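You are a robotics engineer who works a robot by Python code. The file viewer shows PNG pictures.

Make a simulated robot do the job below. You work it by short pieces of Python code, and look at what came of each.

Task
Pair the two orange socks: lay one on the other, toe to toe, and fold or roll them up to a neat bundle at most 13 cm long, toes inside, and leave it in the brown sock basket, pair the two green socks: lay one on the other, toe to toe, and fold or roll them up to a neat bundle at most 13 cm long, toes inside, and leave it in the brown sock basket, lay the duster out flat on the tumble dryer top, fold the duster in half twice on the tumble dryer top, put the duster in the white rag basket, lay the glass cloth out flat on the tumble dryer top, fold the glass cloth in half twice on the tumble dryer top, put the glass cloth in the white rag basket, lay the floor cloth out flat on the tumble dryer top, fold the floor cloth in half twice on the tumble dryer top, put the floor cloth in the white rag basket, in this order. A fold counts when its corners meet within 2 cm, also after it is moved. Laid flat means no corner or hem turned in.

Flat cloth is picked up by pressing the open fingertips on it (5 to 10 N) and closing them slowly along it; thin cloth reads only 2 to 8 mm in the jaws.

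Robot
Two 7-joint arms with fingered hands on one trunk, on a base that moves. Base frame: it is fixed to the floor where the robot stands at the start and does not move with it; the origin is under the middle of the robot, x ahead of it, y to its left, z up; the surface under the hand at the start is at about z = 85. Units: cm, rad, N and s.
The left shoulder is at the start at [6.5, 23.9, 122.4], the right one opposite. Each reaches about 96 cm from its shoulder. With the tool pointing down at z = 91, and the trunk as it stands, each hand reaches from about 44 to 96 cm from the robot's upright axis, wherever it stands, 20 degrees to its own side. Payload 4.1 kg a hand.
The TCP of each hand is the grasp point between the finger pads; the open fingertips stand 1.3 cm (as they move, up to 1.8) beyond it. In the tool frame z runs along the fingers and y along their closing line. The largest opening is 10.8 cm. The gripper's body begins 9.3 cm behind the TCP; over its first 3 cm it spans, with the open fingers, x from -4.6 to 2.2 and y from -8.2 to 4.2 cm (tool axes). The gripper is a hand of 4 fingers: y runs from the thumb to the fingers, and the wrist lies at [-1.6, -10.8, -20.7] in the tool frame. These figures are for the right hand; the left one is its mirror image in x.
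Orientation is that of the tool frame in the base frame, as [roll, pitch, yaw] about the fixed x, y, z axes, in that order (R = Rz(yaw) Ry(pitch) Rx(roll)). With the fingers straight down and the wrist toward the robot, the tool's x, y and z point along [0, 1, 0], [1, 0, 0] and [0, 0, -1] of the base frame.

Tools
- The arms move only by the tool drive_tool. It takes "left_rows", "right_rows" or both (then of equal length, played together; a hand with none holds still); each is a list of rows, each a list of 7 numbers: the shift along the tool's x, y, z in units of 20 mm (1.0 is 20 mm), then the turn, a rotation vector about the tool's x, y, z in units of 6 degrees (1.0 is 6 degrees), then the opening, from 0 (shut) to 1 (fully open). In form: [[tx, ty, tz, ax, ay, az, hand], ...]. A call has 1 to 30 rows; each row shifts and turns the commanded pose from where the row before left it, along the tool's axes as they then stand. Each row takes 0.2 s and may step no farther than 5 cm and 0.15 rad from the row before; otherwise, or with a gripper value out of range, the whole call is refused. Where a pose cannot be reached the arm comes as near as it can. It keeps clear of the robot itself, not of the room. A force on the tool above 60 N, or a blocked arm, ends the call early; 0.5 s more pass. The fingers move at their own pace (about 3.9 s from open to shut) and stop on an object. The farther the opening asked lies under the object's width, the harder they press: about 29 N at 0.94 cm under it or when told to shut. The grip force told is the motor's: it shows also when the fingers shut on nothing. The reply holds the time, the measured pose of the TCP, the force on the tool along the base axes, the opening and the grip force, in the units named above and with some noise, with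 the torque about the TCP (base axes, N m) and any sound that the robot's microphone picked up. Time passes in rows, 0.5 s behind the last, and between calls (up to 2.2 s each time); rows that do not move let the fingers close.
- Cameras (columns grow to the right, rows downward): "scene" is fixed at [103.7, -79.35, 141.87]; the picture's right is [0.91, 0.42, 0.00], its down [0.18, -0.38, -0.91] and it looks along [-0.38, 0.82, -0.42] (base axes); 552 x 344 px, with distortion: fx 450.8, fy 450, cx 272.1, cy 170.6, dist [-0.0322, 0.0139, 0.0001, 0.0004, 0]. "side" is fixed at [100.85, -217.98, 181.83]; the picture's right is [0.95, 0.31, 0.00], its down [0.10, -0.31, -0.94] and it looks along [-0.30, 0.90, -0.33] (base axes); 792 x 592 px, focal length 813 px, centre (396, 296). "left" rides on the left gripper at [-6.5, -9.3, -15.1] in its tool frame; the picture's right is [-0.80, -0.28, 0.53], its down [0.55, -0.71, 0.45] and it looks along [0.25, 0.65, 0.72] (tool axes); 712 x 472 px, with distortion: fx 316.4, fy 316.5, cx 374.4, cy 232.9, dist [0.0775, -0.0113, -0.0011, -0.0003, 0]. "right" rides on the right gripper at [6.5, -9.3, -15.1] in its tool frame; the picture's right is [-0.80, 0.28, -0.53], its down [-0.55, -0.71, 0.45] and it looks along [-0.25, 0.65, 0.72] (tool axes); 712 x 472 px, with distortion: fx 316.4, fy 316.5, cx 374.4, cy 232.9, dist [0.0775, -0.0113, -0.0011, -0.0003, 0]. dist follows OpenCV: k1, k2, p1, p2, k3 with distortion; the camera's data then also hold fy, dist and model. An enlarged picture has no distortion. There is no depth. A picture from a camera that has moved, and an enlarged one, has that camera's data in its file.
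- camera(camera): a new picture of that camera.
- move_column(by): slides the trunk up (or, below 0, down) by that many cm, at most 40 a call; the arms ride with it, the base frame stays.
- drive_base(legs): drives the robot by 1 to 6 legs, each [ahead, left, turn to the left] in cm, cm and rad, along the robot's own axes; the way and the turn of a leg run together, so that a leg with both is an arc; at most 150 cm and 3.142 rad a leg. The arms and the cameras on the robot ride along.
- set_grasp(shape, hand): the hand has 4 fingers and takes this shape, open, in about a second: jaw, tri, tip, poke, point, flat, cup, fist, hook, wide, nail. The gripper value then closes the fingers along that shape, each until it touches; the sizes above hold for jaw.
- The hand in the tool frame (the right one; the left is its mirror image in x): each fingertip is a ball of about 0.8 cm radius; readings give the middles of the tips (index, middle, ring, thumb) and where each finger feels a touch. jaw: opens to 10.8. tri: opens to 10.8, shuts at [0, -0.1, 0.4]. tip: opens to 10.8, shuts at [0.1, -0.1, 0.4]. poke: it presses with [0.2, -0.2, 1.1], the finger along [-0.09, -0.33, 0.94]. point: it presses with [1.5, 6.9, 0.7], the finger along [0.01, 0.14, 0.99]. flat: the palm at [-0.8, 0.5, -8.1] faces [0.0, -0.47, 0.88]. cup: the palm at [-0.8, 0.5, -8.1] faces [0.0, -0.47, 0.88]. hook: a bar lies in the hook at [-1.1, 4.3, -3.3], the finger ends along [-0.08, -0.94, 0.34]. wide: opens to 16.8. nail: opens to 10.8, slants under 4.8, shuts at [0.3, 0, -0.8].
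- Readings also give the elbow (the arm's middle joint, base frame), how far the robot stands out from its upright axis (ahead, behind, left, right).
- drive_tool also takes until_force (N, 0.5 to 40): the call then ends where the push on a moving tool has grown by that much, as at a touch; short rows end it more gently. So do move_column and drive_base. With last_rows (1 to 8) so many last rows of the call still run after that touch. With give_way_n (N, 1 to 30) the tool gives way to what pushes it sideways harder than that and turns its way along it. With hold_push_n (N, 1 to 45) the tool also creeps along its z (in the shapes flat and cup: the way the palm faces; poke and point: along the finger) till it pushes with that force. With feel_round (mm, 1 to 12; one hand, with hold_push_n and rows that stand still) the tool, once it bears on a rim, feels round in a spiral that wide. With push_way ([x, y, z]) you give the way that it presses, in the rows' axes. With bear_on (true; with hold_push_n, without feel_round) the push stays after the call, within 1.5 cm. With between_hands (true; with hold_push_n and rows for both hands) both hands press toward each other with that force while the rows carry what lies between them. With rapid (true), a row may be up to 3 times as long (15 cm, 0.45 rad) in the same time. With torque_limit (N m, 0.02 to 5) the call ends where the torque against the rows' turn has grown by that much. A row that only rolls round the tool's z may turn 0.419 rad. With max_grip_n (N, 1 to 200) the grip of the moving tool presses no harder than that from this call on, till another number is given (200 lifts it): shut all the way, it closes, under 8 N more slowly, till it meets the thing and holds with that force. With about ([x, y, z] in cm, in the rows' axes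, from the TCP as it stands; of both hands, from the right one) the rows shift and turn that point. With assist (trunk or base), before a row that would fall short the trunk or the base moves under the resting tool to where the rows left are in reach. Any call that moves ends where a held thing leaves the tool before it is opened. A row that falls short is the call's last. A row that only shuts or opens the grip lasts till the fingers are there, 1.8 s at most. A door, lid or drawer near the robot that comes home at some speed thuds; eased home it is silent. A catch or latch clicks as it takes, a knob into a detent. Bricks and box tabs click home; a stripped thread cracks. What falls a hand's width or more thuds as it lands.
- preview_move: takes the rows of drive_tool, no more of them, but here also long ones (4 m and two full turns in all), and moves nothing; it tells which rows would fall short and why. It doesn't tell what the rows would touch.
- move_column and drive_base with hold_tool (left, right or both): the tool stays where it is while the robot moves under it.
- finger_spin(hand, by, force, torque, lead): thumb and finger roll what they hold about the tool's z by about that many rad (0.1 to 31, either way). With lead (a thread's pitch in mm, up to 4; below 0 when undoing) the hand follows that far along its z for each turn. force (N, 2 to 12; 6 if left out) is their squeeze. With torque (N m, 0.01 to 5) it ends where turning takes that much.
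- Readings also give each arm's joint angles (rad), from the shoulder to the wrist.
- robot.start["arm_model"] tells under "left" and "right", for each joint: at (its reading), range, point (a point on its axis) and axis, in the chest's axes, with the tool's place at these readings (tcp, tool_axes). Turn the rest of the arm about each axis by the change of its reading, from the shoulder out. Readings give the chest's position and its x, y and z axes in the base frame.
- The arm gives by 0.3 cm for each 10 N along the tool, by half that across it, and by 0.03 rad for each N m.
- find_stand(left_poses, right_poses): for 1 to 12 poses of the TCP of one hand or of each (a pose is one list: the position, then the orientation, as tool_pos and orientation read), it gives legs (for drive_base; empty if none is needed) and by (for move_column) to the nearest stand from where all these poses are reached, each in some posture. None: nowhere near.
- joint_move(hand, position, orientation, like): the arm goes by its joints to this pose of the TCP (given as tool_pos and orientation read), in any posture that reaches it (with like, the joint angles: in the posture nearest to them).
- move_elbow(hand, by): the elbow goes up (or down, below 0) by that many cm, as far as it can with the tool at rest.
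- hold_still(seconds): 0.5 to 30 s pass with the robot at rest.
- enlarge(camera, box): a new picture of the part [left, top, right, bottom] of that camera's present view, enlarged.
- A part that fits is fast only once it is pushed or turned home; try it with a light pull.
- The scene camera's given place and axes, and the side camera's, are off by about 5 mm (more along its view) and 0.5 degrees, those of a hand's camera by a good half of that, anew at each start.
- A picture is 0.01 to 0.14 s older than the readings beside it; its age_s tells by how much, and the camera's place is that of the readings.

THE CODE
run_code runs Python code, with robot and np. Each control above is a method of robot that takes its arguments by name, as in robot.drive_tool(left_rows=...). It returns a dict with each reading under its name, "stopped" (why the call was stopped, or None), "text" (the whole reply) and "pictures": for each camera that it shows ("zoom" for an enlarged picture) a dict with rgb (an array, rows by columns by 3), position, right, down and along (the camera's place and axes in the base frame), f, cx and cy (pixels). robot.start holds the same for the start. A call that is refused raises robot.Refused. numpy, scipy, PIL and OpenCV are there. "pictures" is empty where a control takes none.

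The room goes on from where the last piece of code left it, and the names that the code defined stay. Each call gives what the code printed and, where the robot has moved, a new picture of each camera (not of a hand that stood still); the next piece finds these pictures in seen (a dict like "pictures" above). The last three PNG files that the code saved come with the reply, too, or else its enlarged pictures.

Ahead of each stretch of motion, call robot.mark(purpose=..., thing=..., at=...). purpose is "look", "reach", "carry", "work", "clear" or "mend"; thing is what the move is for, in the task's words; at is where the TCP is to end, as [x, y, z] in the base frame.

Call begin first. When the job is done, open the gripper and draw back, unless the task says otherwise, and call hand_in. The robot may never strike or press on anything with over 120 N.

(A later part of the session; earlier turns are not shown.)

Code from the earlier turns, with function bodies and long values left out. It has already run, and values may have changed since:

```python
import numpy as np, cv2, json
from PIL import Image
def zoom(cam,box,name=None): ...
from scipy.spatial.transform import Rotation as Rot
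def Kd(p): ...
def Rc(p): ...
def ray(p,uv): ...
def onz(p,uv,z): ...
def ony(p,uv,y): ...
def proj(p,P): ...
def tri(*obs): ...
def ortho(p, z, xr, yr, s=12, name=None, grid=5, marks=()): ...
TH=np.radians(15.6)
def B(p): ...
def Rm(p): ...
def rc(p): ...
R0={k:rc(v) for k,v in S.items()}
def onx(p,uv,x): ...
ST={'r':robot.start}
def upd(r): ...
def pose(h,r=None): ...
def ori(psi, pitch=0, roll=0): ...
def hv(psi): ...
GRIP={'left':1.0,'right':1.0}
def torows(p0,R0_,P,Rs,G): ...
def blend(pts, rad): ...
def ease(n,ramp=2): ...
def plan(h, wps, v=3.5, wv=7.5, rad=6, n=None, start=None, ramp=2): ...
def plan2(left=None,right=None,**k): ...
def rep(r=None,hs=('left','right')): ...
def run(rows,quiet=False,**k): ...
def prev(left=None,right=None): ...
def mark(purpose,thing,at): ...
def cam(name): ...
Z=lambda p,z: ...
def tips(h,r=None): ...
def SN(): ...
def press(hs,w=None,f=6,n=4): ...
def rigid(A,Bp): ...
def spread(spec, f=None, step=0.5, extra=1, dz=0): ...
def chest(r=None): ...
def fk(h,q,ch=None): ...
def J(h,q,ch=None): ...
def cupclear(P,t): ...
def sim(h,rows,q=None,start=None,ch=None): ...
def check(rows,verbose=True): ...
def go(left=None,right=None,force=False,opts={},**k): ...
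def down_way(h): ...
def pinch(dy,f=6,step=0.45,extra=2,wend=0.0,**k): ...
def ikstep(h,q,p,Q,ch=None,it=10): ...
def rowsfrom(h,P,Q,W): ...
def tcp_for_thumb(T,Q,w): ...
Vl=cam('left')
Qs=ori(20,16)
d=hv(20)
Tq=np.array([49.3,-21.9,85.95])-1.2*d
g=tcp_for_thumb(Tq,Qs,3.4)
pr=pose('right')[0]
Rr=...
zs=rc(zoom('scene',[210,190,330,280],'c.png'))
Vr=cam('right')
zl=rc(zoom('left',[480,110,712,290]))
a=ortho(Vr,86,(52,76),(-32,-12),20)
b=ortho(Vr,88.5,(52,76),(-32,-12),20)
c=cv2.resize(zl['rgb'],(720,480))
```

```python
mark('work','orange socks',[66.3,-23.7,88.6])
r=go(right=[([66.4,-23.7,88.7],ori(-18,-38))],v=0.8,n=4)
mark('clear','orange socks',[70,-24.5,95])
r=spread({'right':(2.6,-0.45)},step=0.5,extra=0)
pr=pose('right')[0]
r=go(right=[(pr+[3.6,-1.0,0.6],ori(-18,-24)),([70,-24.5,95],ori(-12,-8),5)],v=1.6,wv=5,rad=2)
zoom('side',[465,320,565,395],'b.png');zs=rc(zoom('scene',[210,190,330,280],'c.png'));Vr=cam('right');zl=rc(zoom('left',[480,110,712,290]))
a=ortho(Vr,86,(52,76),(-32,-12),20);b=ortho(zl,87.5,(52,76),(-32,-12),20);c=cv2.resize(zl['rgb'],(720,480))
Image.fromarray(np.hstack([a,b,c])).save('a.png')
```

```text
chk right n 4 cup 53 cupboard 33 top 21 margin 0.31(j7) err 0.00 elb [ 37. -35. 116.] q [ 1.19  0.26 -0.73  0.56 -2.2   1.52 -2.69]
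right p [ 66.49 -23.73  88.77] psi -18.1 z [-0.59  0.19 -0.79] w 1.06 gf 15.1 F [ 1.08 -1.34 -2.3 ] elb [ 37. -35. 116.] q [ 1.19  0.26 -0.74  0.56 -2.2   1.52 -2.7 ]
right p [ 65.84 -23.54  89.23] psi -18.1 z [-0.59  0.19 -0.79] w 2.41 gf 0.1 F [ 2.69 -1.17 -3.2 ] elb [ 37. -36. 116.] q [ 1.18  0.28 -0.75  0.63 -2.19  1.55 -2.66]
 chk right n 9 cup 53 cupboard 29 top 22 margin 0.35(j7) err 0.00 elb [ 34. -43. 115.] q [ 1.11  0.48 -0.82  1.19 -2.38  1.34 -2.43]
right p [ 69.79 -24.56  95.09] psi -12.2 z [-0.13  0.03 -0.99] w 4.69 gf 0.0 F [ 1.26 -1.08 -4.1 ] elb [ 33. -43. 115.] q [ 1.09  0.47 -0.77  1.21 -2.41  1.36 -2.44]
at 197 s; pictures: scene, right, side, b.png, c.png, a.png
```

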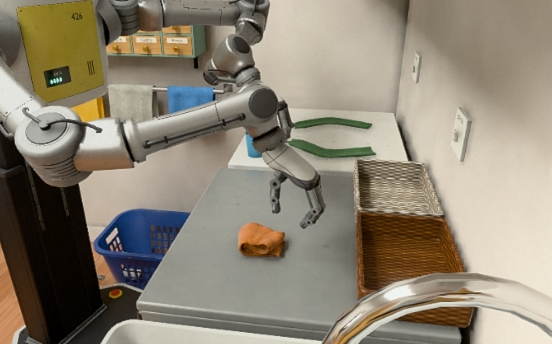

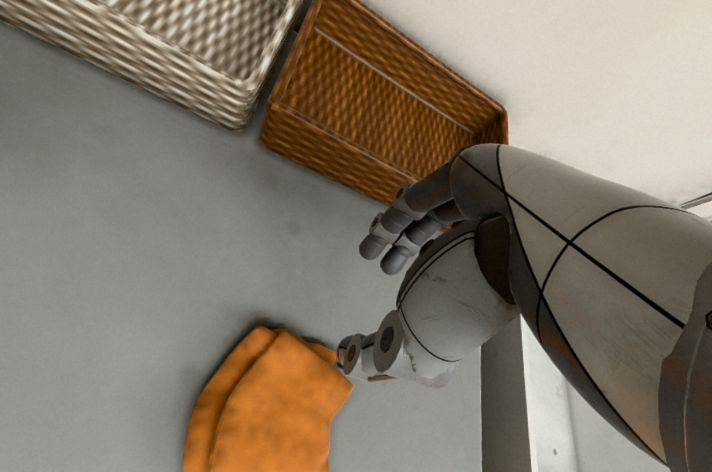

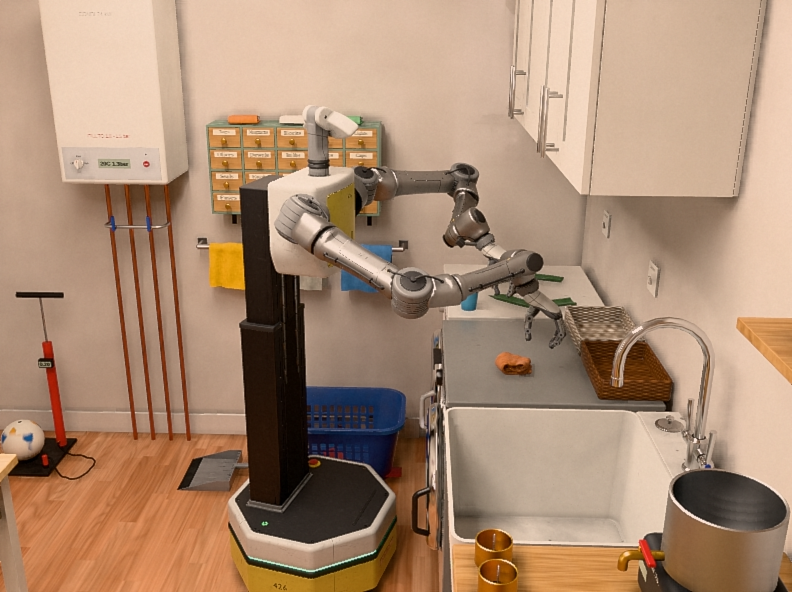

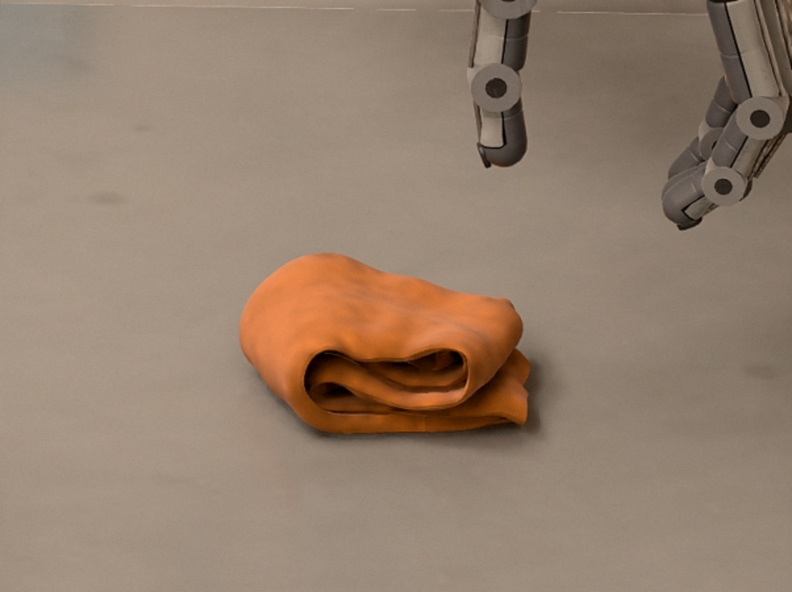

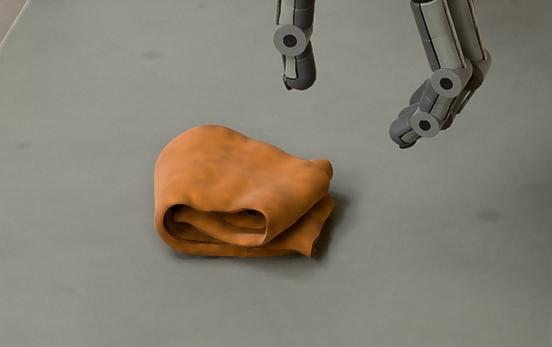

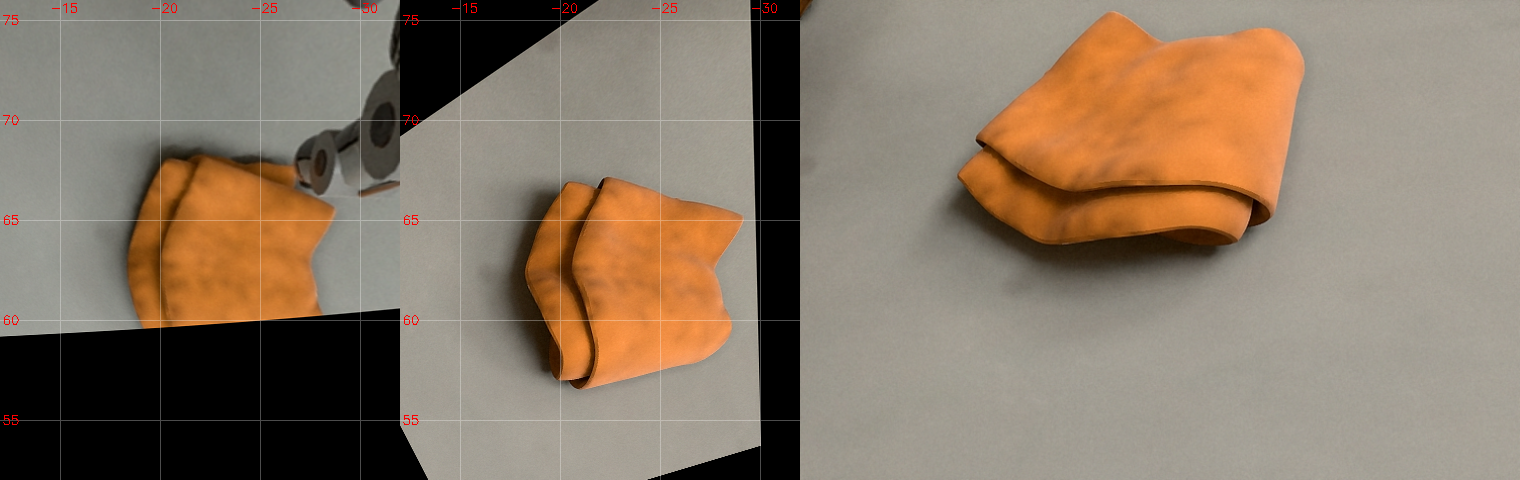

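```python
Qs=ori(8,22); d=hv(8)
Tq=np.array([57.9,-23.3,85.95])-0.9*d
g=tcp_for_thumb(Tq,Qs,4.6)
mark('reach','orange socks',g)
r=go(right=[([60,-23.3,95],ori(4,12),4.6),(g+[-.8,0,3],Qs,4.6),(g,)],v=2.0,rad=3)
r=run({'right_rows':[[0,0,0,0,0,0,GRIP['right']]]*2},hold_push_n=3,push_way=down_way('right'))
print(tips('right'))
zoom('side',[465,320,565,395],'a.png')
mark('work','orange socks',g)
r=pinch({'right':0.42},f=3,max_grip_n=15,push_way=down_way('right'))
zoom('side',[465,320,565,395],'b.png');zoom('right',[260,200,460,400],'c.png');
```

```text
chk right n 11 cup 50 cupboard 29 top 15 margin 0.00(j5) err 0.00 elb [ 18. -50. 103.] q [ 0.59  0.67 -0.77  1.83 -2.86  0.87 -2.41]
right p [ 59.68 -22.95  87.47] psi 8.4 z [ 0.37  0.05 -0.93] w 4.51 gf 0.0 F [-0.26  1.32  5.6 ] elb [ 18. -51. 104.] q [ 0.62  0.69 -0.8   1.83 -2.85  0.86 -2.39]
  > right_touch: [-, -, -, [0.14, -3.38, 1.32]]
right p [ 59.75 -22.95  87.49] psi 8.4 z [ 0.37  0.05 -0.93] w 4.56 gf 0.1 F [1.06 2.3  3.  ] elb [ 18. -51. 104.] q [ 0.62  0.69 -0.8   1.83 -2.85  0.86 -2.39]
  > right_touch: [-, -, -, [0.1, -3.47, 1.29]]
[[ 62.62 -21.67  88.14]
 [ 62.92 -23.48  88.16]
 [ 63.11 -25.28  88.68]
 [ 57.03 -23.68  86.03]]
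right p [ 61.66 -22.67  86.88] psi 8.4 z [ 0.37  0.05 -0.93] w 1.6 gf 15.5 F [-0.62 -0.35  2.7 ] elb [ 20. -50. 104.] q [ 0.65  0.66 -0.81  1.76 -2.85  0.83 -2.39]
at 204 s; pictures: scene, right, side, a.png, b.png, c.png
```

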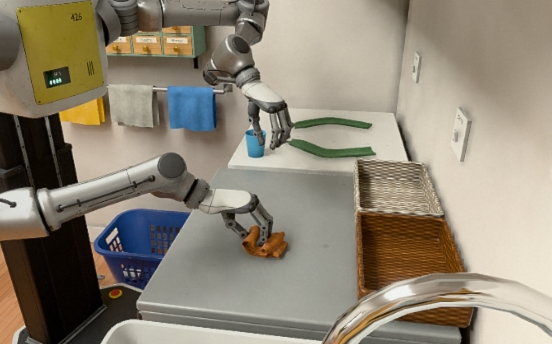

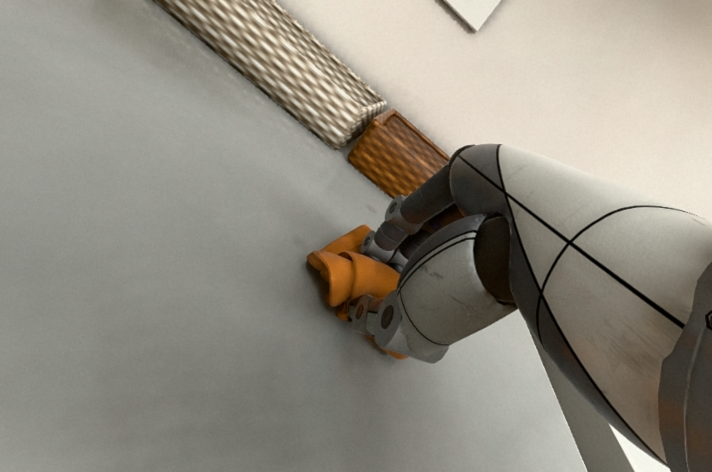

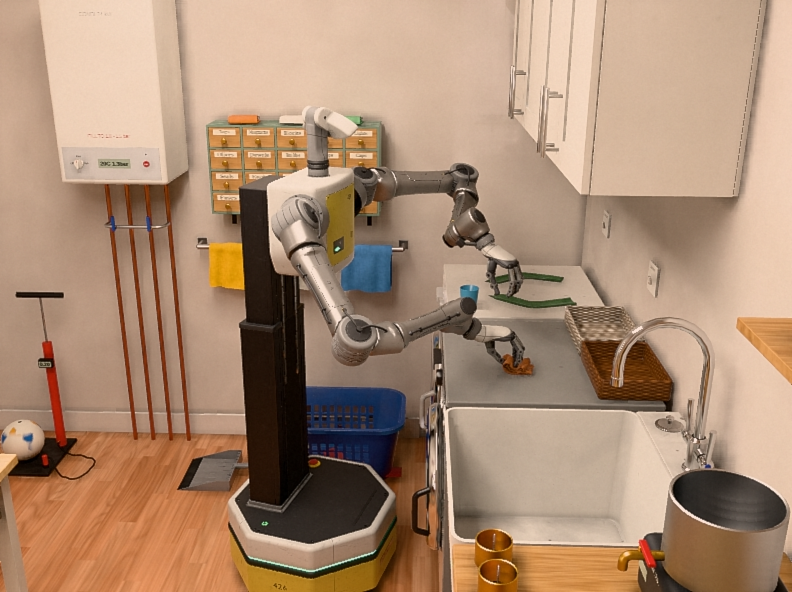

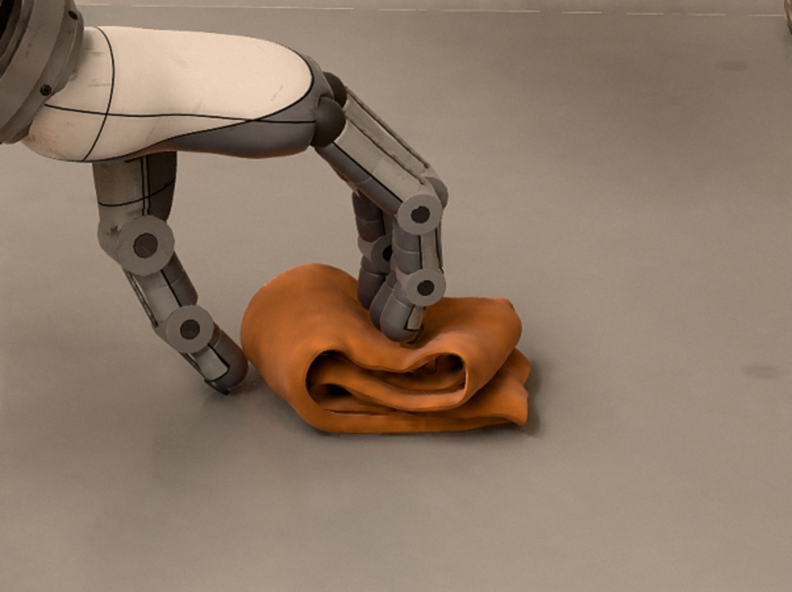

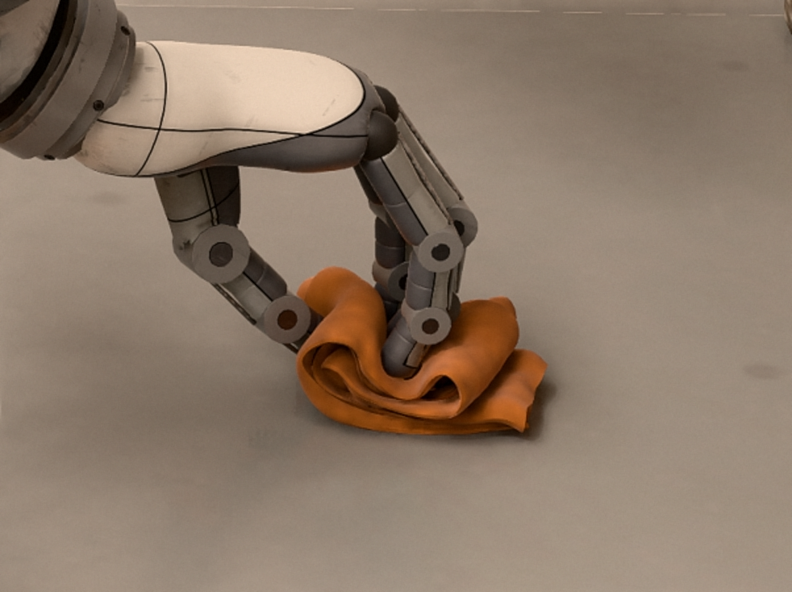

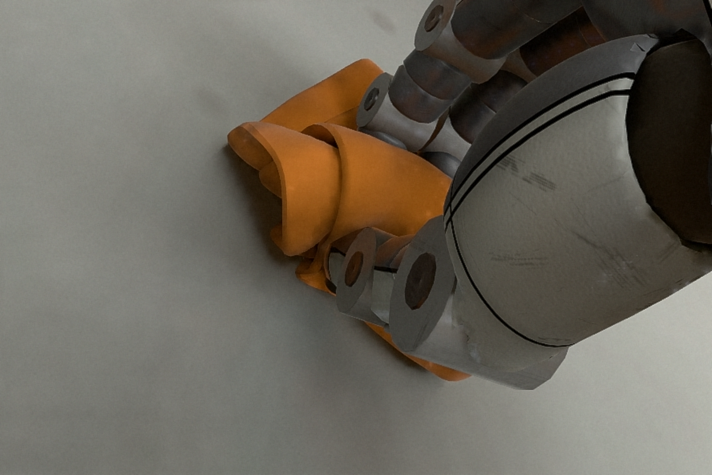

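```python
mark('carry','orange socks',[91,-35,89])
r=go(right=[([62.5,-23,94],ori(8,26)),([72,-30,101],ori(5,28))],v=2.2,rad=4)
zoom('side',[485,280,605,380],'b.png');zoom('right',[240,200,480,420],'c.png');
print(ST['r']['robot x, y, heading'])
def chest_at(U,V,hd,z): return np.array([U,V,z],float),Rot.from_euler('z',hd,degrees=True).as_matrix()
for (U,V,hd,z) in [(4.5,0,0,127),(5,-3,0,122),(5,-3,0,117),(5,0,5,122)]:
    for pt in (10,20):
        q,e=ikstep('right',ST['r']['right_joint angles'],np.array([91,-35,89.]),ori(5,pt),chest_at(U,V,hd,z),it=60);print(U,V,hd,z,pt,round(e,2),q)
```

```text
chk right n 12 cup 50 cupboard 34 top 15 margin 0.02(j5) err 0.00 elb [ 25. -52. 113.] q [ 0.9   0.74 -0.74  1.56 -2.59  0.76 -2.5 ]
right p [ 72.01 -30.   100.82] psi 4.9 z [ 0.47  0.04 -0.88] w 1.4 gf 14.9 F [-0.11 -0.39 -1.5 ] elb [ 25. -52. 113.] q [ 0.9   0.74 -0.75  1.57 -2.6   0.76 -2.48]
[0.4, 0.05, 0.005]
4.5 0 0 127 10 5.12 [ 1.08  0.81 -1.17  0.67 -1.8   0.46 -3.  ]
4.5 0 0 127 20 0.36 [ 1.11  0.83 -1.46  0.74 -1.57  0.15 -3.  ]
5 -3 0 122 10 0.0 [ 1.16  0.82 -1.26  0.77 -1.69  0.52 -3.  ]
5 -3 0 122 20 0.0 [ 0.97  0.82 -0.89  0.93 -2.13  0.48 -2.86]
5 -3 0 117 10 0.0 [ 1.1   0.82 -0.91  0.85 -1.95  0.72 -3.  ]
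5 -3 0 117 20 0.0 [ 1.    0.87 -0.84  1.01 -2.14  0.58 -2.84]
5 0 5 122 10 0.2 [ 1.13  1.   -1.37  0.86 -1.57  0.45 -3.  ]
5 0 5 122 20 0.0 [ 0.88  0.98 -0.87  0.99 -2.03  0.44 -2.89]
at 208 s; pictures: scene, right, side, b.png, c.png
```

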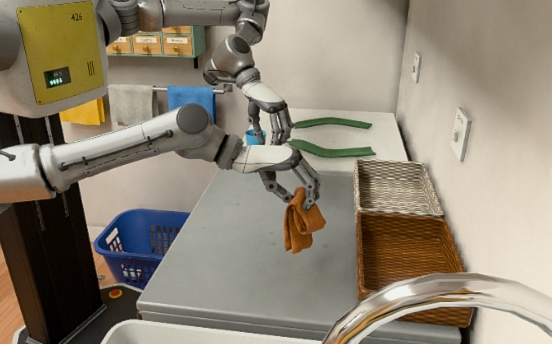

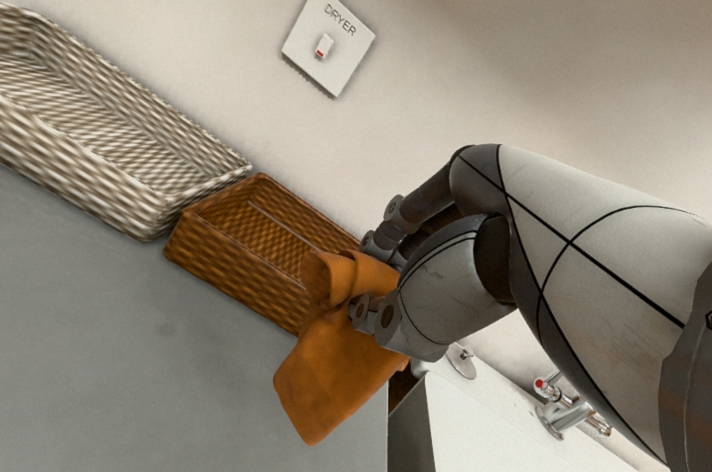

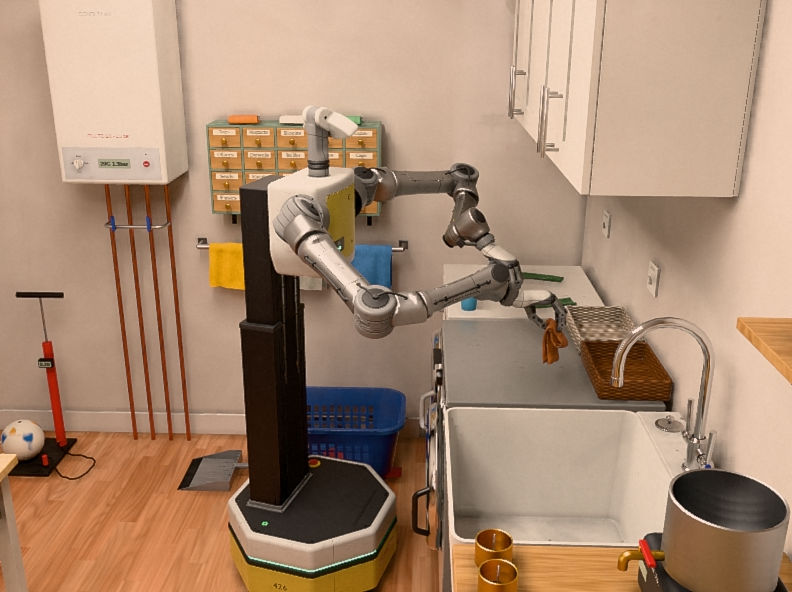

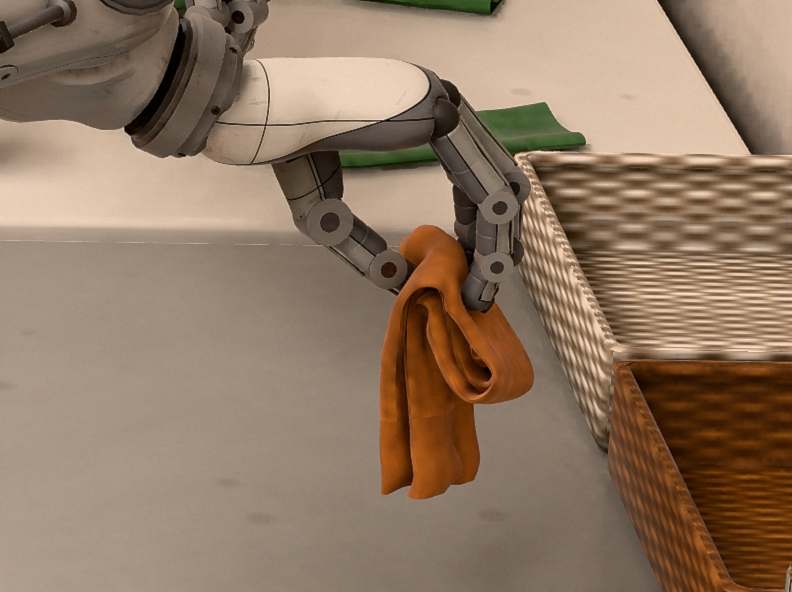

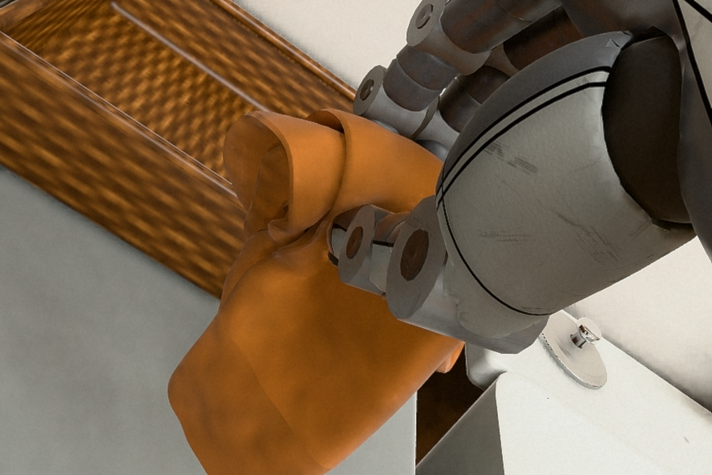

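```python
V=SN()
print('rim FL',tri((V['right'],(182,211)),(V['side'],(580,342)),(V['scene'],(357,213))))
print('rim BL',tri((V['right'],(262,173)),(V['side'],(644,342)),(V['scene'],(445,218))))
print('rim FR',tri((V['side'],(598,380)),(V['scene'],(358,290))), 'rim BR',onz(V['side'],(672,380),91.3))
print('floor back left',onz(V['right'],(249,203),85.5),'switch',onx(V['right'],(325,45),103))
def simchain(h,W,ch,q=None,**k):
    q=np.array(ST['r'][h+'_joint angles'] if q is None else q,float); _,_,p,R=fk(h,q,ch)
    rows=plan(h,W,start=(p,R),**k)[0]; o=sim(h,rows,q=q,ch=ch); qs=np.array([x[0] for x in o])
    print(h,'start',p,'err %.2f'%max(x[3] for x in o),'qmin',qs.min(0),'qmax',qs.max(0),'elb',o[-1][1][3].round(0),'cup %.0f'%min(cupclear(x[1],x[2]) for x in o)); return o
for (U,Vv,hd,z) in [(5.5,-3,0,121),(5.5,-3,-5,121),(5.5,-3,0,127)]:
    simchain('right',[([92,-35,104],ori(0,38)),([97.3,-35,96],ori(0,40)),([95.5,-35,91.5],ori(0,30)),([91,-35,89],ori(0,15))],chest_at(U,Vv,hd,z))
```

```text
rim FL (array([ 82.84, -14.85,  91.02]), [0.14, 0.76, 0.77])
rim BL (array([101.53, -14.63,  91.17]), [0.18, 0.95, 0.95])
rim FR (array([ 82.71, -42.57,  91.84]), [0.64, 0.64]) rim BR [101.9  -39.79  91.3 ]
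floor back left [102.01 -15.22  85.5 ] switch [103.   -12.89 109.82]
right start [ 82.19 -12.8   95.42] err 0.00 qmin [ 0.89  0.76 -0.9   0.95 -2.75  0.4  -2.7 ] qmax [ 1.02  0.9  -0.58  1.57 -2.21  0.75 -2.39] elb [ 44. -48. 112.] cup 48
right start [ 81.04 -19.45  95.42] err 0.00 qmin [ 0.9   0.64 -0.97  0.81 -2.72  0.33 -2.78] qmax [ 1.11  0.8  -0.64  1.56 -2.15  0.75 -2.46] elb [ 44. -46. 112.] cup 52
right start [ 82.19 -12.8  101.42] err 0.00 qmin [ 0.83  0.69 -1.04  0.83 -2.86  0.29 -2.68] qmax [ 1.02  0.85 -0.58  1.57 -2.16  0.75 -2.37] elb [ 45. -46. 116.] cup 50
at 208 s; pictures: none, as the robot has not moved
```

```python
def basepose(r=None):
    x,y,t=(r or ST['r'])['robot x, y, heading']; p=Rm([x,y,0]); return p[0],p[1],np.degrees(t-TH)
def leg(U,Vv,hd,frm=None):
    u,v,h0=frm or basepose(); th=np.radians(hd-h0); a=np.radians(h0)+th/2
    dl=np.array([U-u,Vv-v]); s=np.sinc(th/2/np.pi)
    return [float((np.cos(a)*dl[0]+np.sin(a)*dl[1])/s),float((-np.sin(a)*dl[0]+np.cos(a)*dl[1])/s),float(th)]
mark('carry','orange socks',[91,-35,89])
r=upd(robot.drive_base(legs=[leg(5.3,-3,0)],hold_tool='right')); rep(); print(basepose(),r['stands out'])
r=go(right=[([88,-34.5,103],ori(2,36)),([96.8,-35.3,101],ori(0,40)),([97.3,-35.3,95.2],ori(0,40))],v=2.6,rad=4)
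zoom('scene',[330,160,500,310],'a.png');zoom('side',[540,290,690,410],'b.png');zoom('right',[200,150,520,472],'c.png');
```

```text
left p [ 64.22  11.26 100.91] psi -14.7 z [ 0.09 -0.02 -1.  ] w 2.63 gf 0.1 F [-1.39 -2.   -0.4 ] elb [ 41.  48. 127.] q [ 1.22  1.11 -1.52  2.29  0.51 -1.11  1.51]
right p [ 71.99 -29.92 100.83] psi 5.1 z [ 0.47  0.04 -0.88] w 1.4 gf 15.3 F [ 0.57 -0.57 -2.7 ] elb [ 30. -58. 114.] q [ 0.56  1.08 -0.53  2.   -2.73  0.94 -2.21]
(np.float64(4.7842521387536925), np.float64(-2.945069009858805), np.float64(-0.1874353109808539)) [71.0, 29.0, 58.0, 64.0]
 chk right n 14 cup 59 cupboard 32 top 18 margin 0.00(j5) err 0.00 elb [ 43. -45. 111.] q [ 0.89  0.66 -0.59  0.87 -2.86  0.25 -2.44]
right p [ 97.37 -35.28  95.22] psi 0.0 z [ 0.64 -0.   -0.77] w 1.22 gf 14.7 F [-0.45 -0.5  -1.6 ] elb [ 43. -45. 111.] q [ 0.89  0.67 -0.59  0.88 -2.88  0.25 -2.42]
at 215 s; pictures: scene, right, left, side, a.png, b.png, c.png
```

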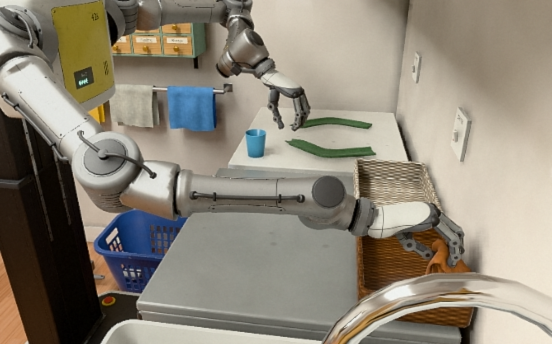

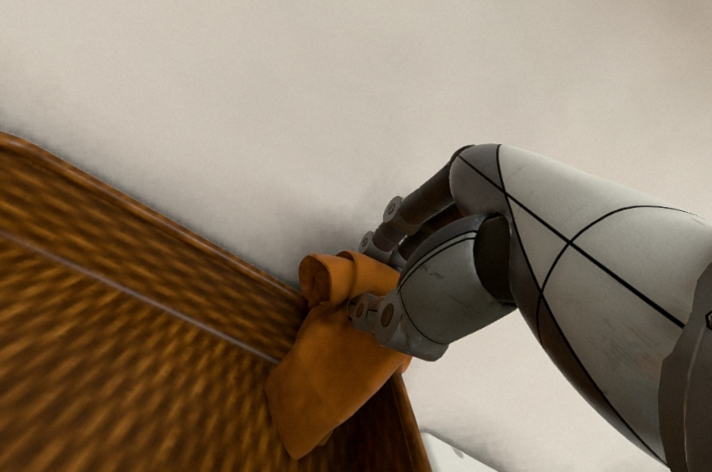

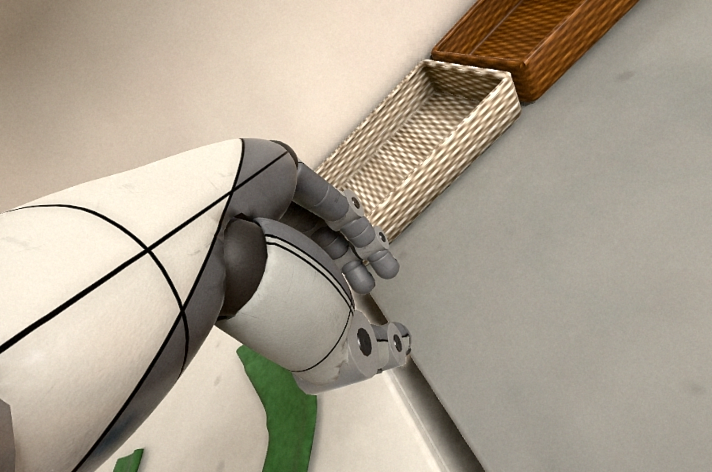

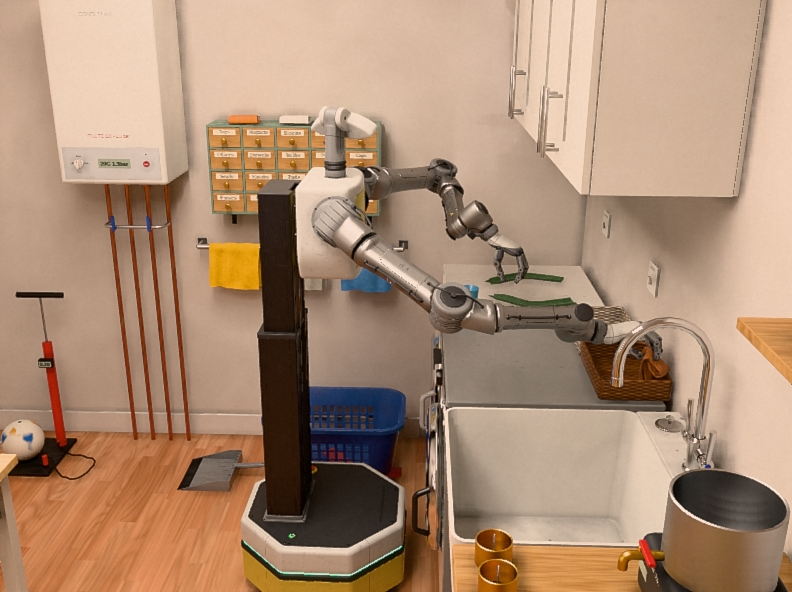

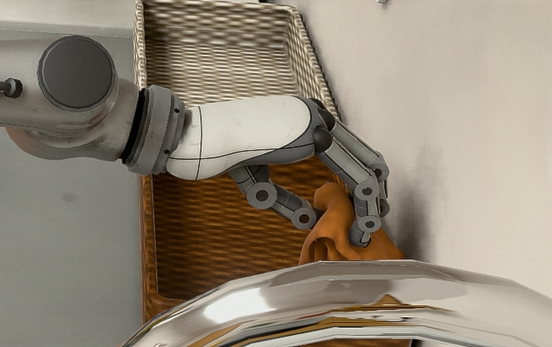

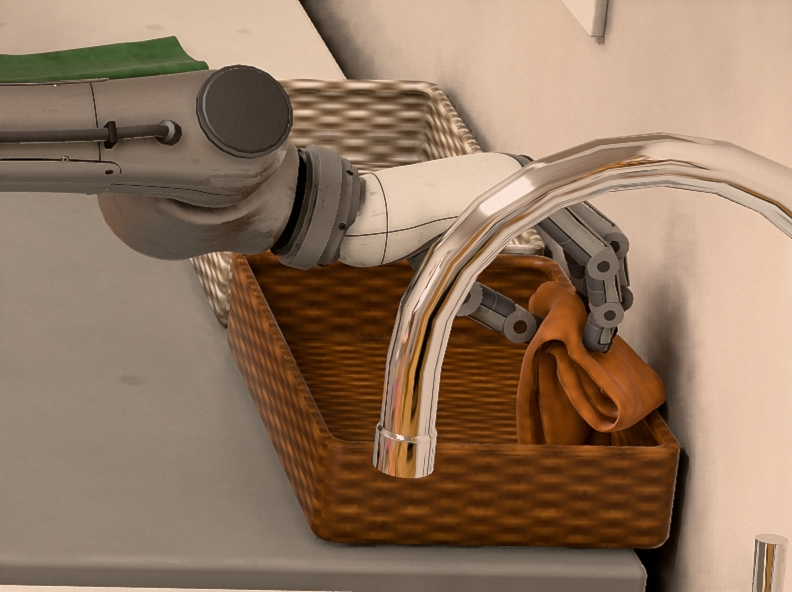

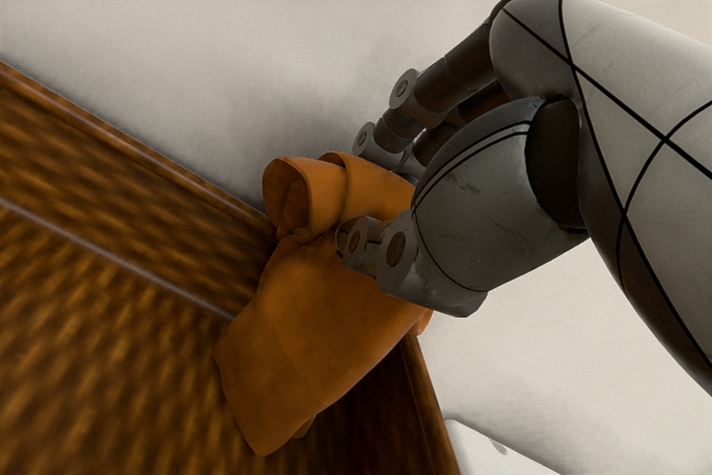

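```python
r=go(right=[([96.6,-35.2,93.3],ori(0,38)),([93.5,-35,90.6],ori(0,28)),([90.3,-35,88.7],ori(0,17))],v=1.2,wv=4,rad=2,opts=dict(until_force=7))
zoom('scene',[340,190,490,310],'a.png');zoom('side',[560,310,690,410],'b.png');zoom('right',[200,150,520,472],'c.png');
```

```text
chk right n 11 cup 64 cupboard 36 top 17 margin 0.00(j5) err 0.00 elb [ 43. -48. 114.] q [ 0.94  0.78 -0.9   0.93 -2.32  0.52 -2.64]
right p [ 90.3  -35.03  88.65] psi -0.1 z [ 0.29  0.   -0.96] w 0.85 gf 14.8 F [ 1.44 -0.4   0.3 ] elb [ 43. -47. 114.] q [ 0.95  0.79 -0.91  0.93 -2.31  0.51 -2.63]
at 219 s; pictures: scene, right, side, a.png, b.png, c.png
```

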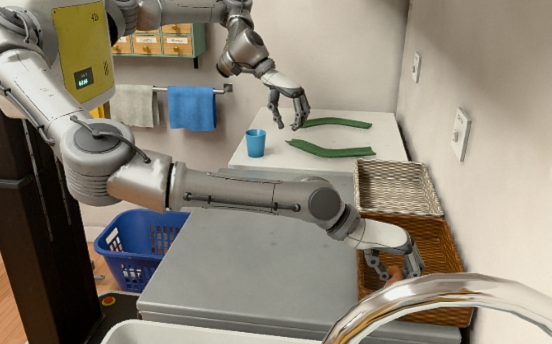

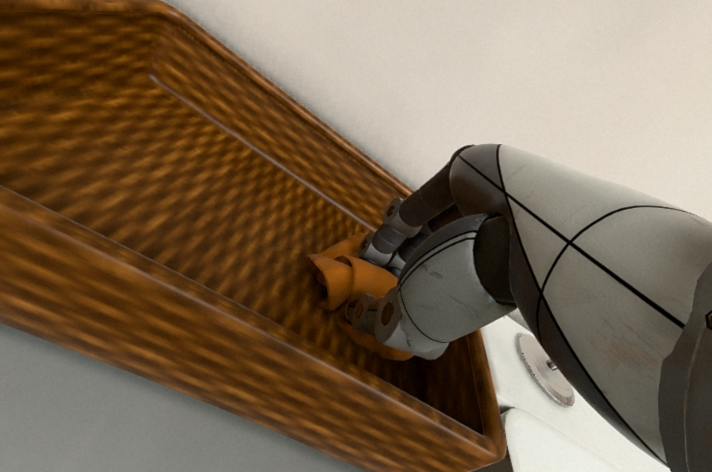

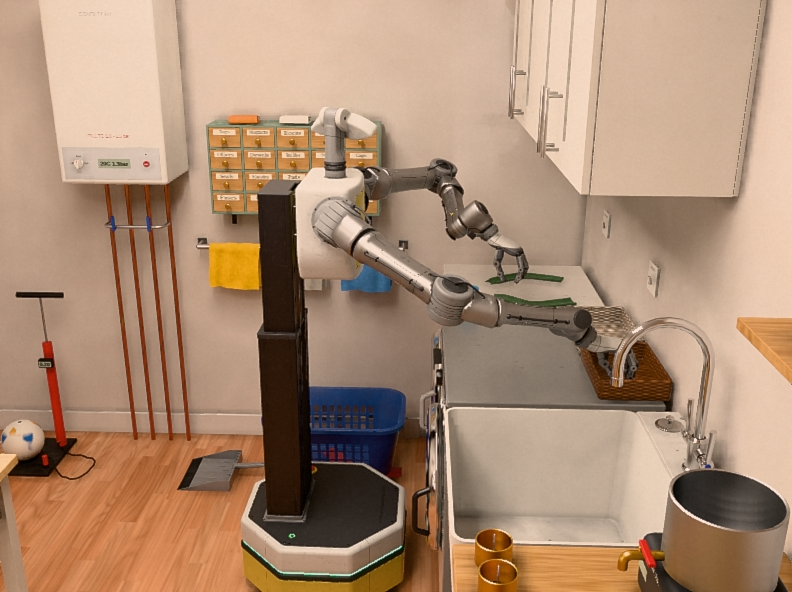

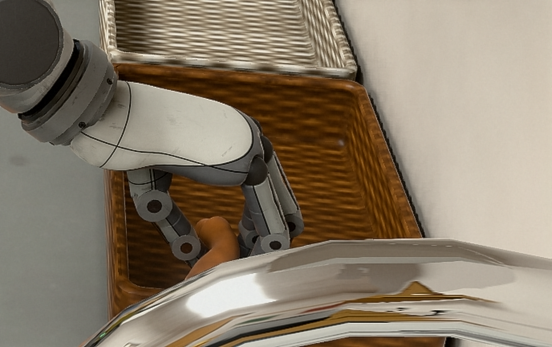

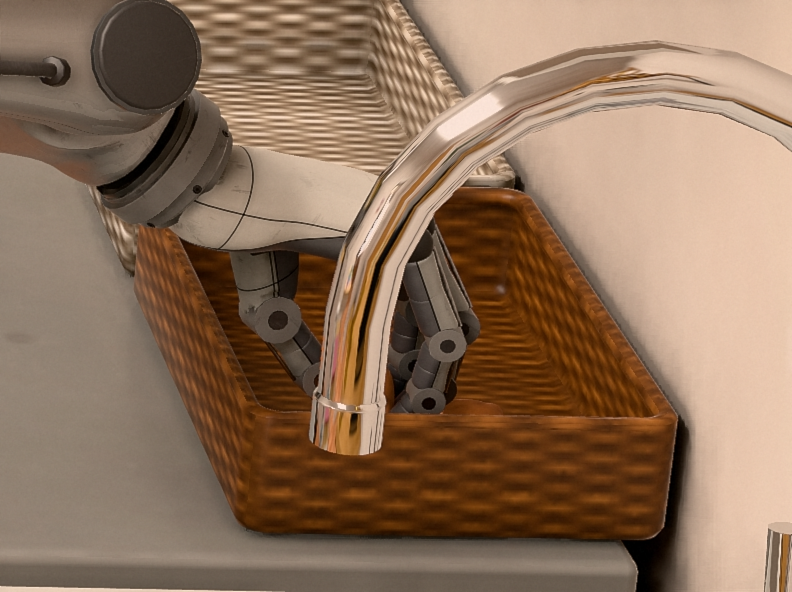

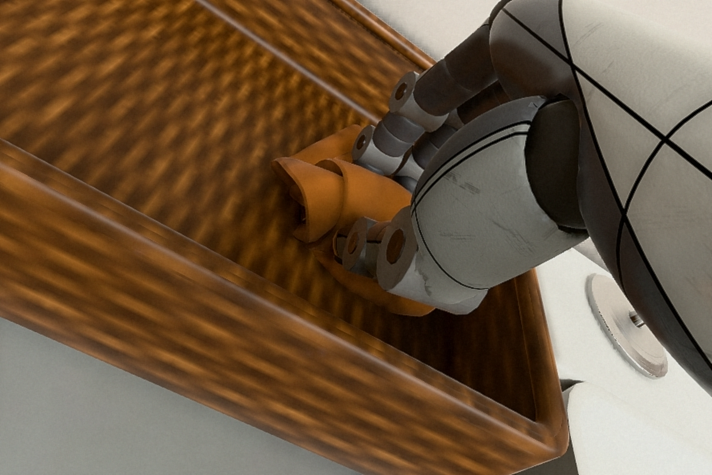

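```python
mark('clear','orange socks',[88,-33,101])
r=go(right=[([89.6,-35,88.5],ori(0,9),4.6)],n=9,opts=dict(until_force=7))
r=go(right=[([89.0,-35,95],ori(0,9),5.0),([84,-35,101],ori(0,9))],v=2.0,rad=3)
zoom('scene',[340,190,490,310],'a.png');zoom('side',[560,310,690,410],'b.png');zoom('right',[200,150,520,472],'c.png');
```

```text
chk right n 9 cup 64 cupboard 35 top 17 margin 0.20(j7) err 0.00 elb [ 44. -46. 115.] q [ 1.    0.76 -0.93  0.84 -2.13  0.62 -2.8 ]
right p [ 89.59 -35.    88.52] psi 0.1 z [ 0.16  0.   -0.99] w 4.62 gf 0.0 F [-0.16 -0.58 -1.  ] elb [ 44. -46. 115.] q [ 1.    0.76 -0.94  0.84 -2.12  0.62 -2.8 ]
 chk right n 10 cup 65 cupboard 25 top 19 margin 0.21(j7) err 0.00 elb [ 41. -54. 122.] q [ 1.05  1.03 -0.91  1.31 -2.16  0.89 -2.56]
right p [ 84.01 -35.04 101.03] psi 0.0 z [ 0.16 -0.   -0.99] w 4.96 gf 0.1 F [ 1.31 -0.16 -3.  ] elb [ 41. -53. 122.] q [ 1.06  1.03 -0.93  1.31 -2.15  0.88 -2.56]
at 224 s; pictures: scene, right, side, a.png, b.png, c.png
```

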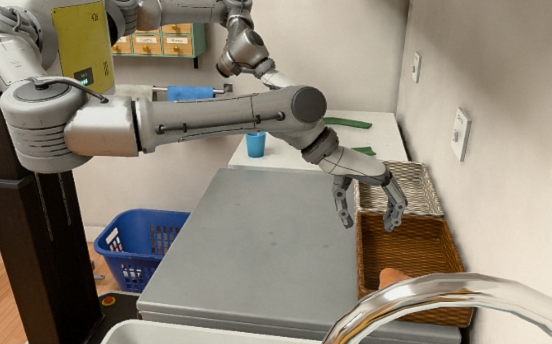

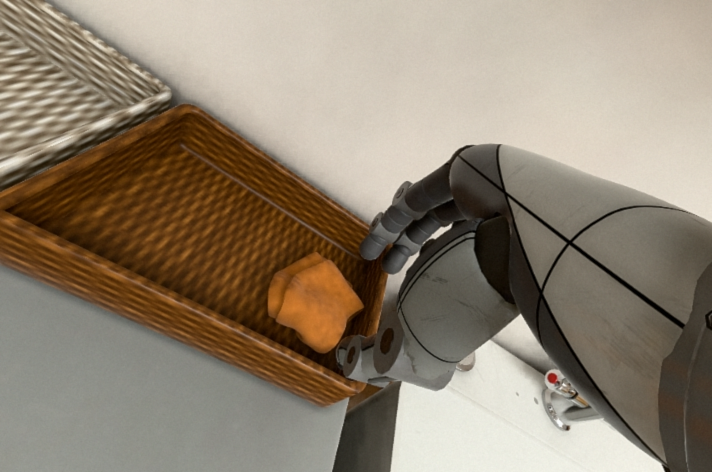

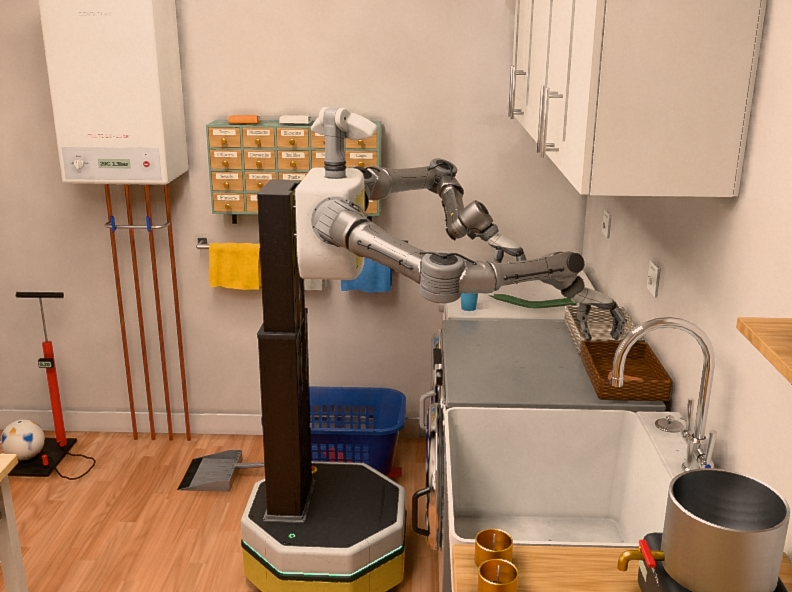

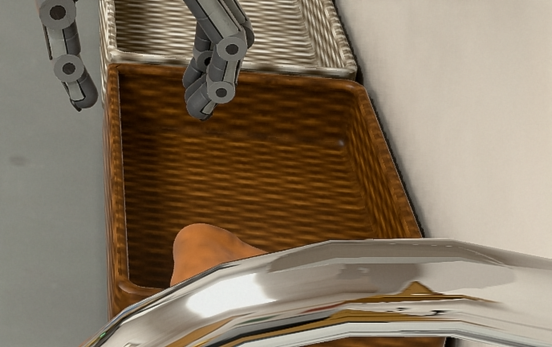

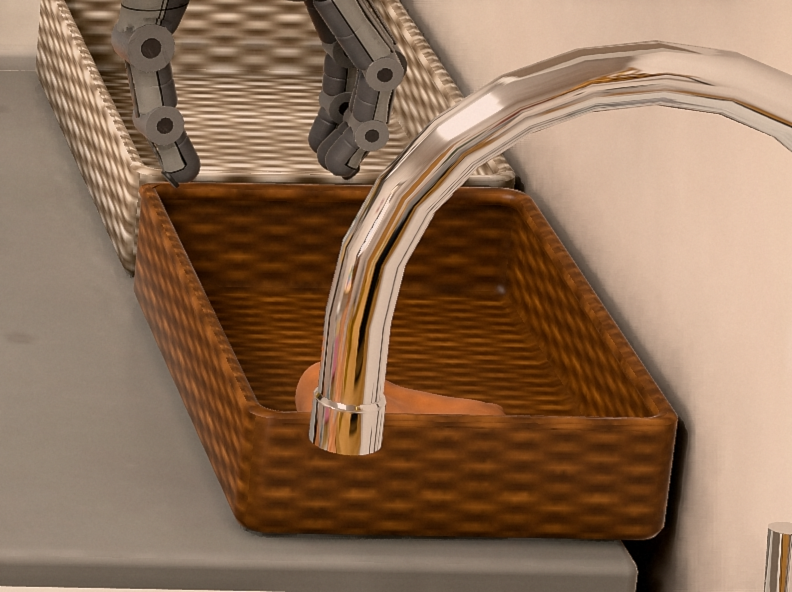

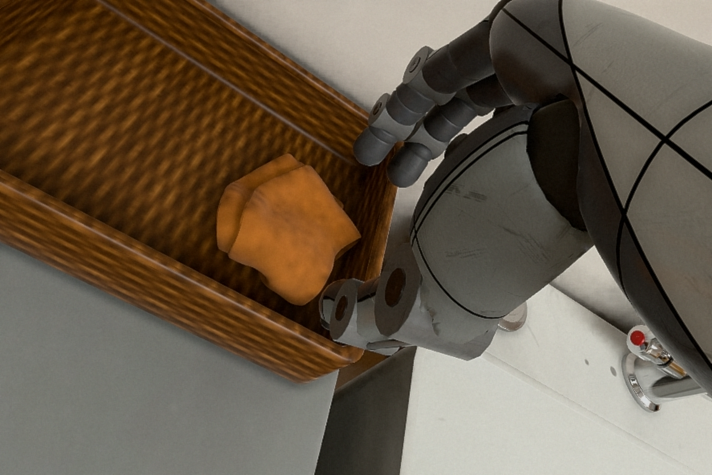

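```python
V=SN();Vl=cam('left')
a=ortho(V['right'],88,(80,104),(-46,-12),16);b=ortho(Vl,85.5,(58,95),(20,70),10.4)
Image.fromarray(np.hstack([a,b[:a.shape[0]]])).save('a.png')
ortho(R0['left'],85.5,(55,95),(22,48),18,'b.png')
c1=np.array([87.0,34.6,86.5]);c2=np.array([87.3,60,86.5])
for (U,Vv,hd,z) in [(5.5,13,8,127),(5.5,13,8,120),(5.5,14,14,120),(5.5,14,3,120)]:
    ch=chest_at(U,Vv,hd,z);print(U,Vv,hd,z)
    simchain('right',[([78,15,104],ori(10,5)),(Z(c1,96),ori(14,0)),(c1,)],ch)
    simchain('left',[([78,52,102],ori(-5,5)),(Z(c2,96),ori(-5,0)),(c2,)],ch)
```

```text
5.5 13 8 127
right start [ 87.65  -7.68 101.58] err 23.20 qmin [ 0.93 -0.11 -1.02  0.03 -2.86  0.76 -2.75] qmax [ 1.46  1.02 -0.33  1.52 -2.17  1.27 -2.17] elb [ 47.  -0. 106.] cup 12
left start [ 61.49  35.34 101.45] err 1.53 qmin [ 1.16  0.54 -1.63  0.44  0.52 -1.09 -0.2 ] qmax [ 1.37  1.17 -1.22  2.27  1.79 -0.55  1.49] elb [ 44.  52. 117.] cup 25
5.5 13 8 120
right start [87.65 -7.68 94.58] err 3.76 qmin [ 1.07 -0.06 -1.    0.07 -2.86  0.83 -2.76] qmax [ 1.53  1.03 -0.35  1.52 -2.16  1.34 -2.2 ] elb [ 51.   8. 113.] cup 19
left start [61.49 35.34 94.45] err 0.00 qmin [ 1.23  0.68 -1.56  0.67  0.53 -1.09 -0.  ] qmax [ 1.44  1.2  -1.45  2.27  1.7  -0.66  1.49] elb [ 44.  56. 116.] cup 19
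5.5 14 14 120
right start [89.36  2.02 94.58] err 0.00 qmin [ 1.07  0.2  -0.99  0.49 -2.32  0.91 -2.52] qmax [ 1.39  1.03 -0.93  1.59 -2.16  1.36 -2.16] elb [ 55.   6. 113.] cup 21
left start [58.85 42.07 94.45] err 1.73 qmin [ 1.23  0.37 -1.55  0.27  0.54 -1.09 -0.27] qmax [ 1.48  1.12 -1.21  2.27  1.7  -0.7   1.49] elb [ 44.  50. 114.] cup 22
5.5 14 3 120
right start [ 85.54 -13.76  94.58] err 26.77 qmin [ 1.07 -0.24 -1.    0.03 -2.86  0.6  -2.88] qmax [ 1.66  1.02 -0.12  1.48 -2.16  1.31 -2.25] elb [ 47.  13. 121.] cup 23
left start [63.22 31.37 94.45] err 0.00 qmin [ 1.23  0.89 -1.56  0.94  0.53 -1.09  0.23] qmax [ 1.4   1.29 -1.5   2.28  1.59 -0.58  1.49] elb [ 44.  60. 117.] cup 18
at 224 s; pictures: a.png, b.png
```

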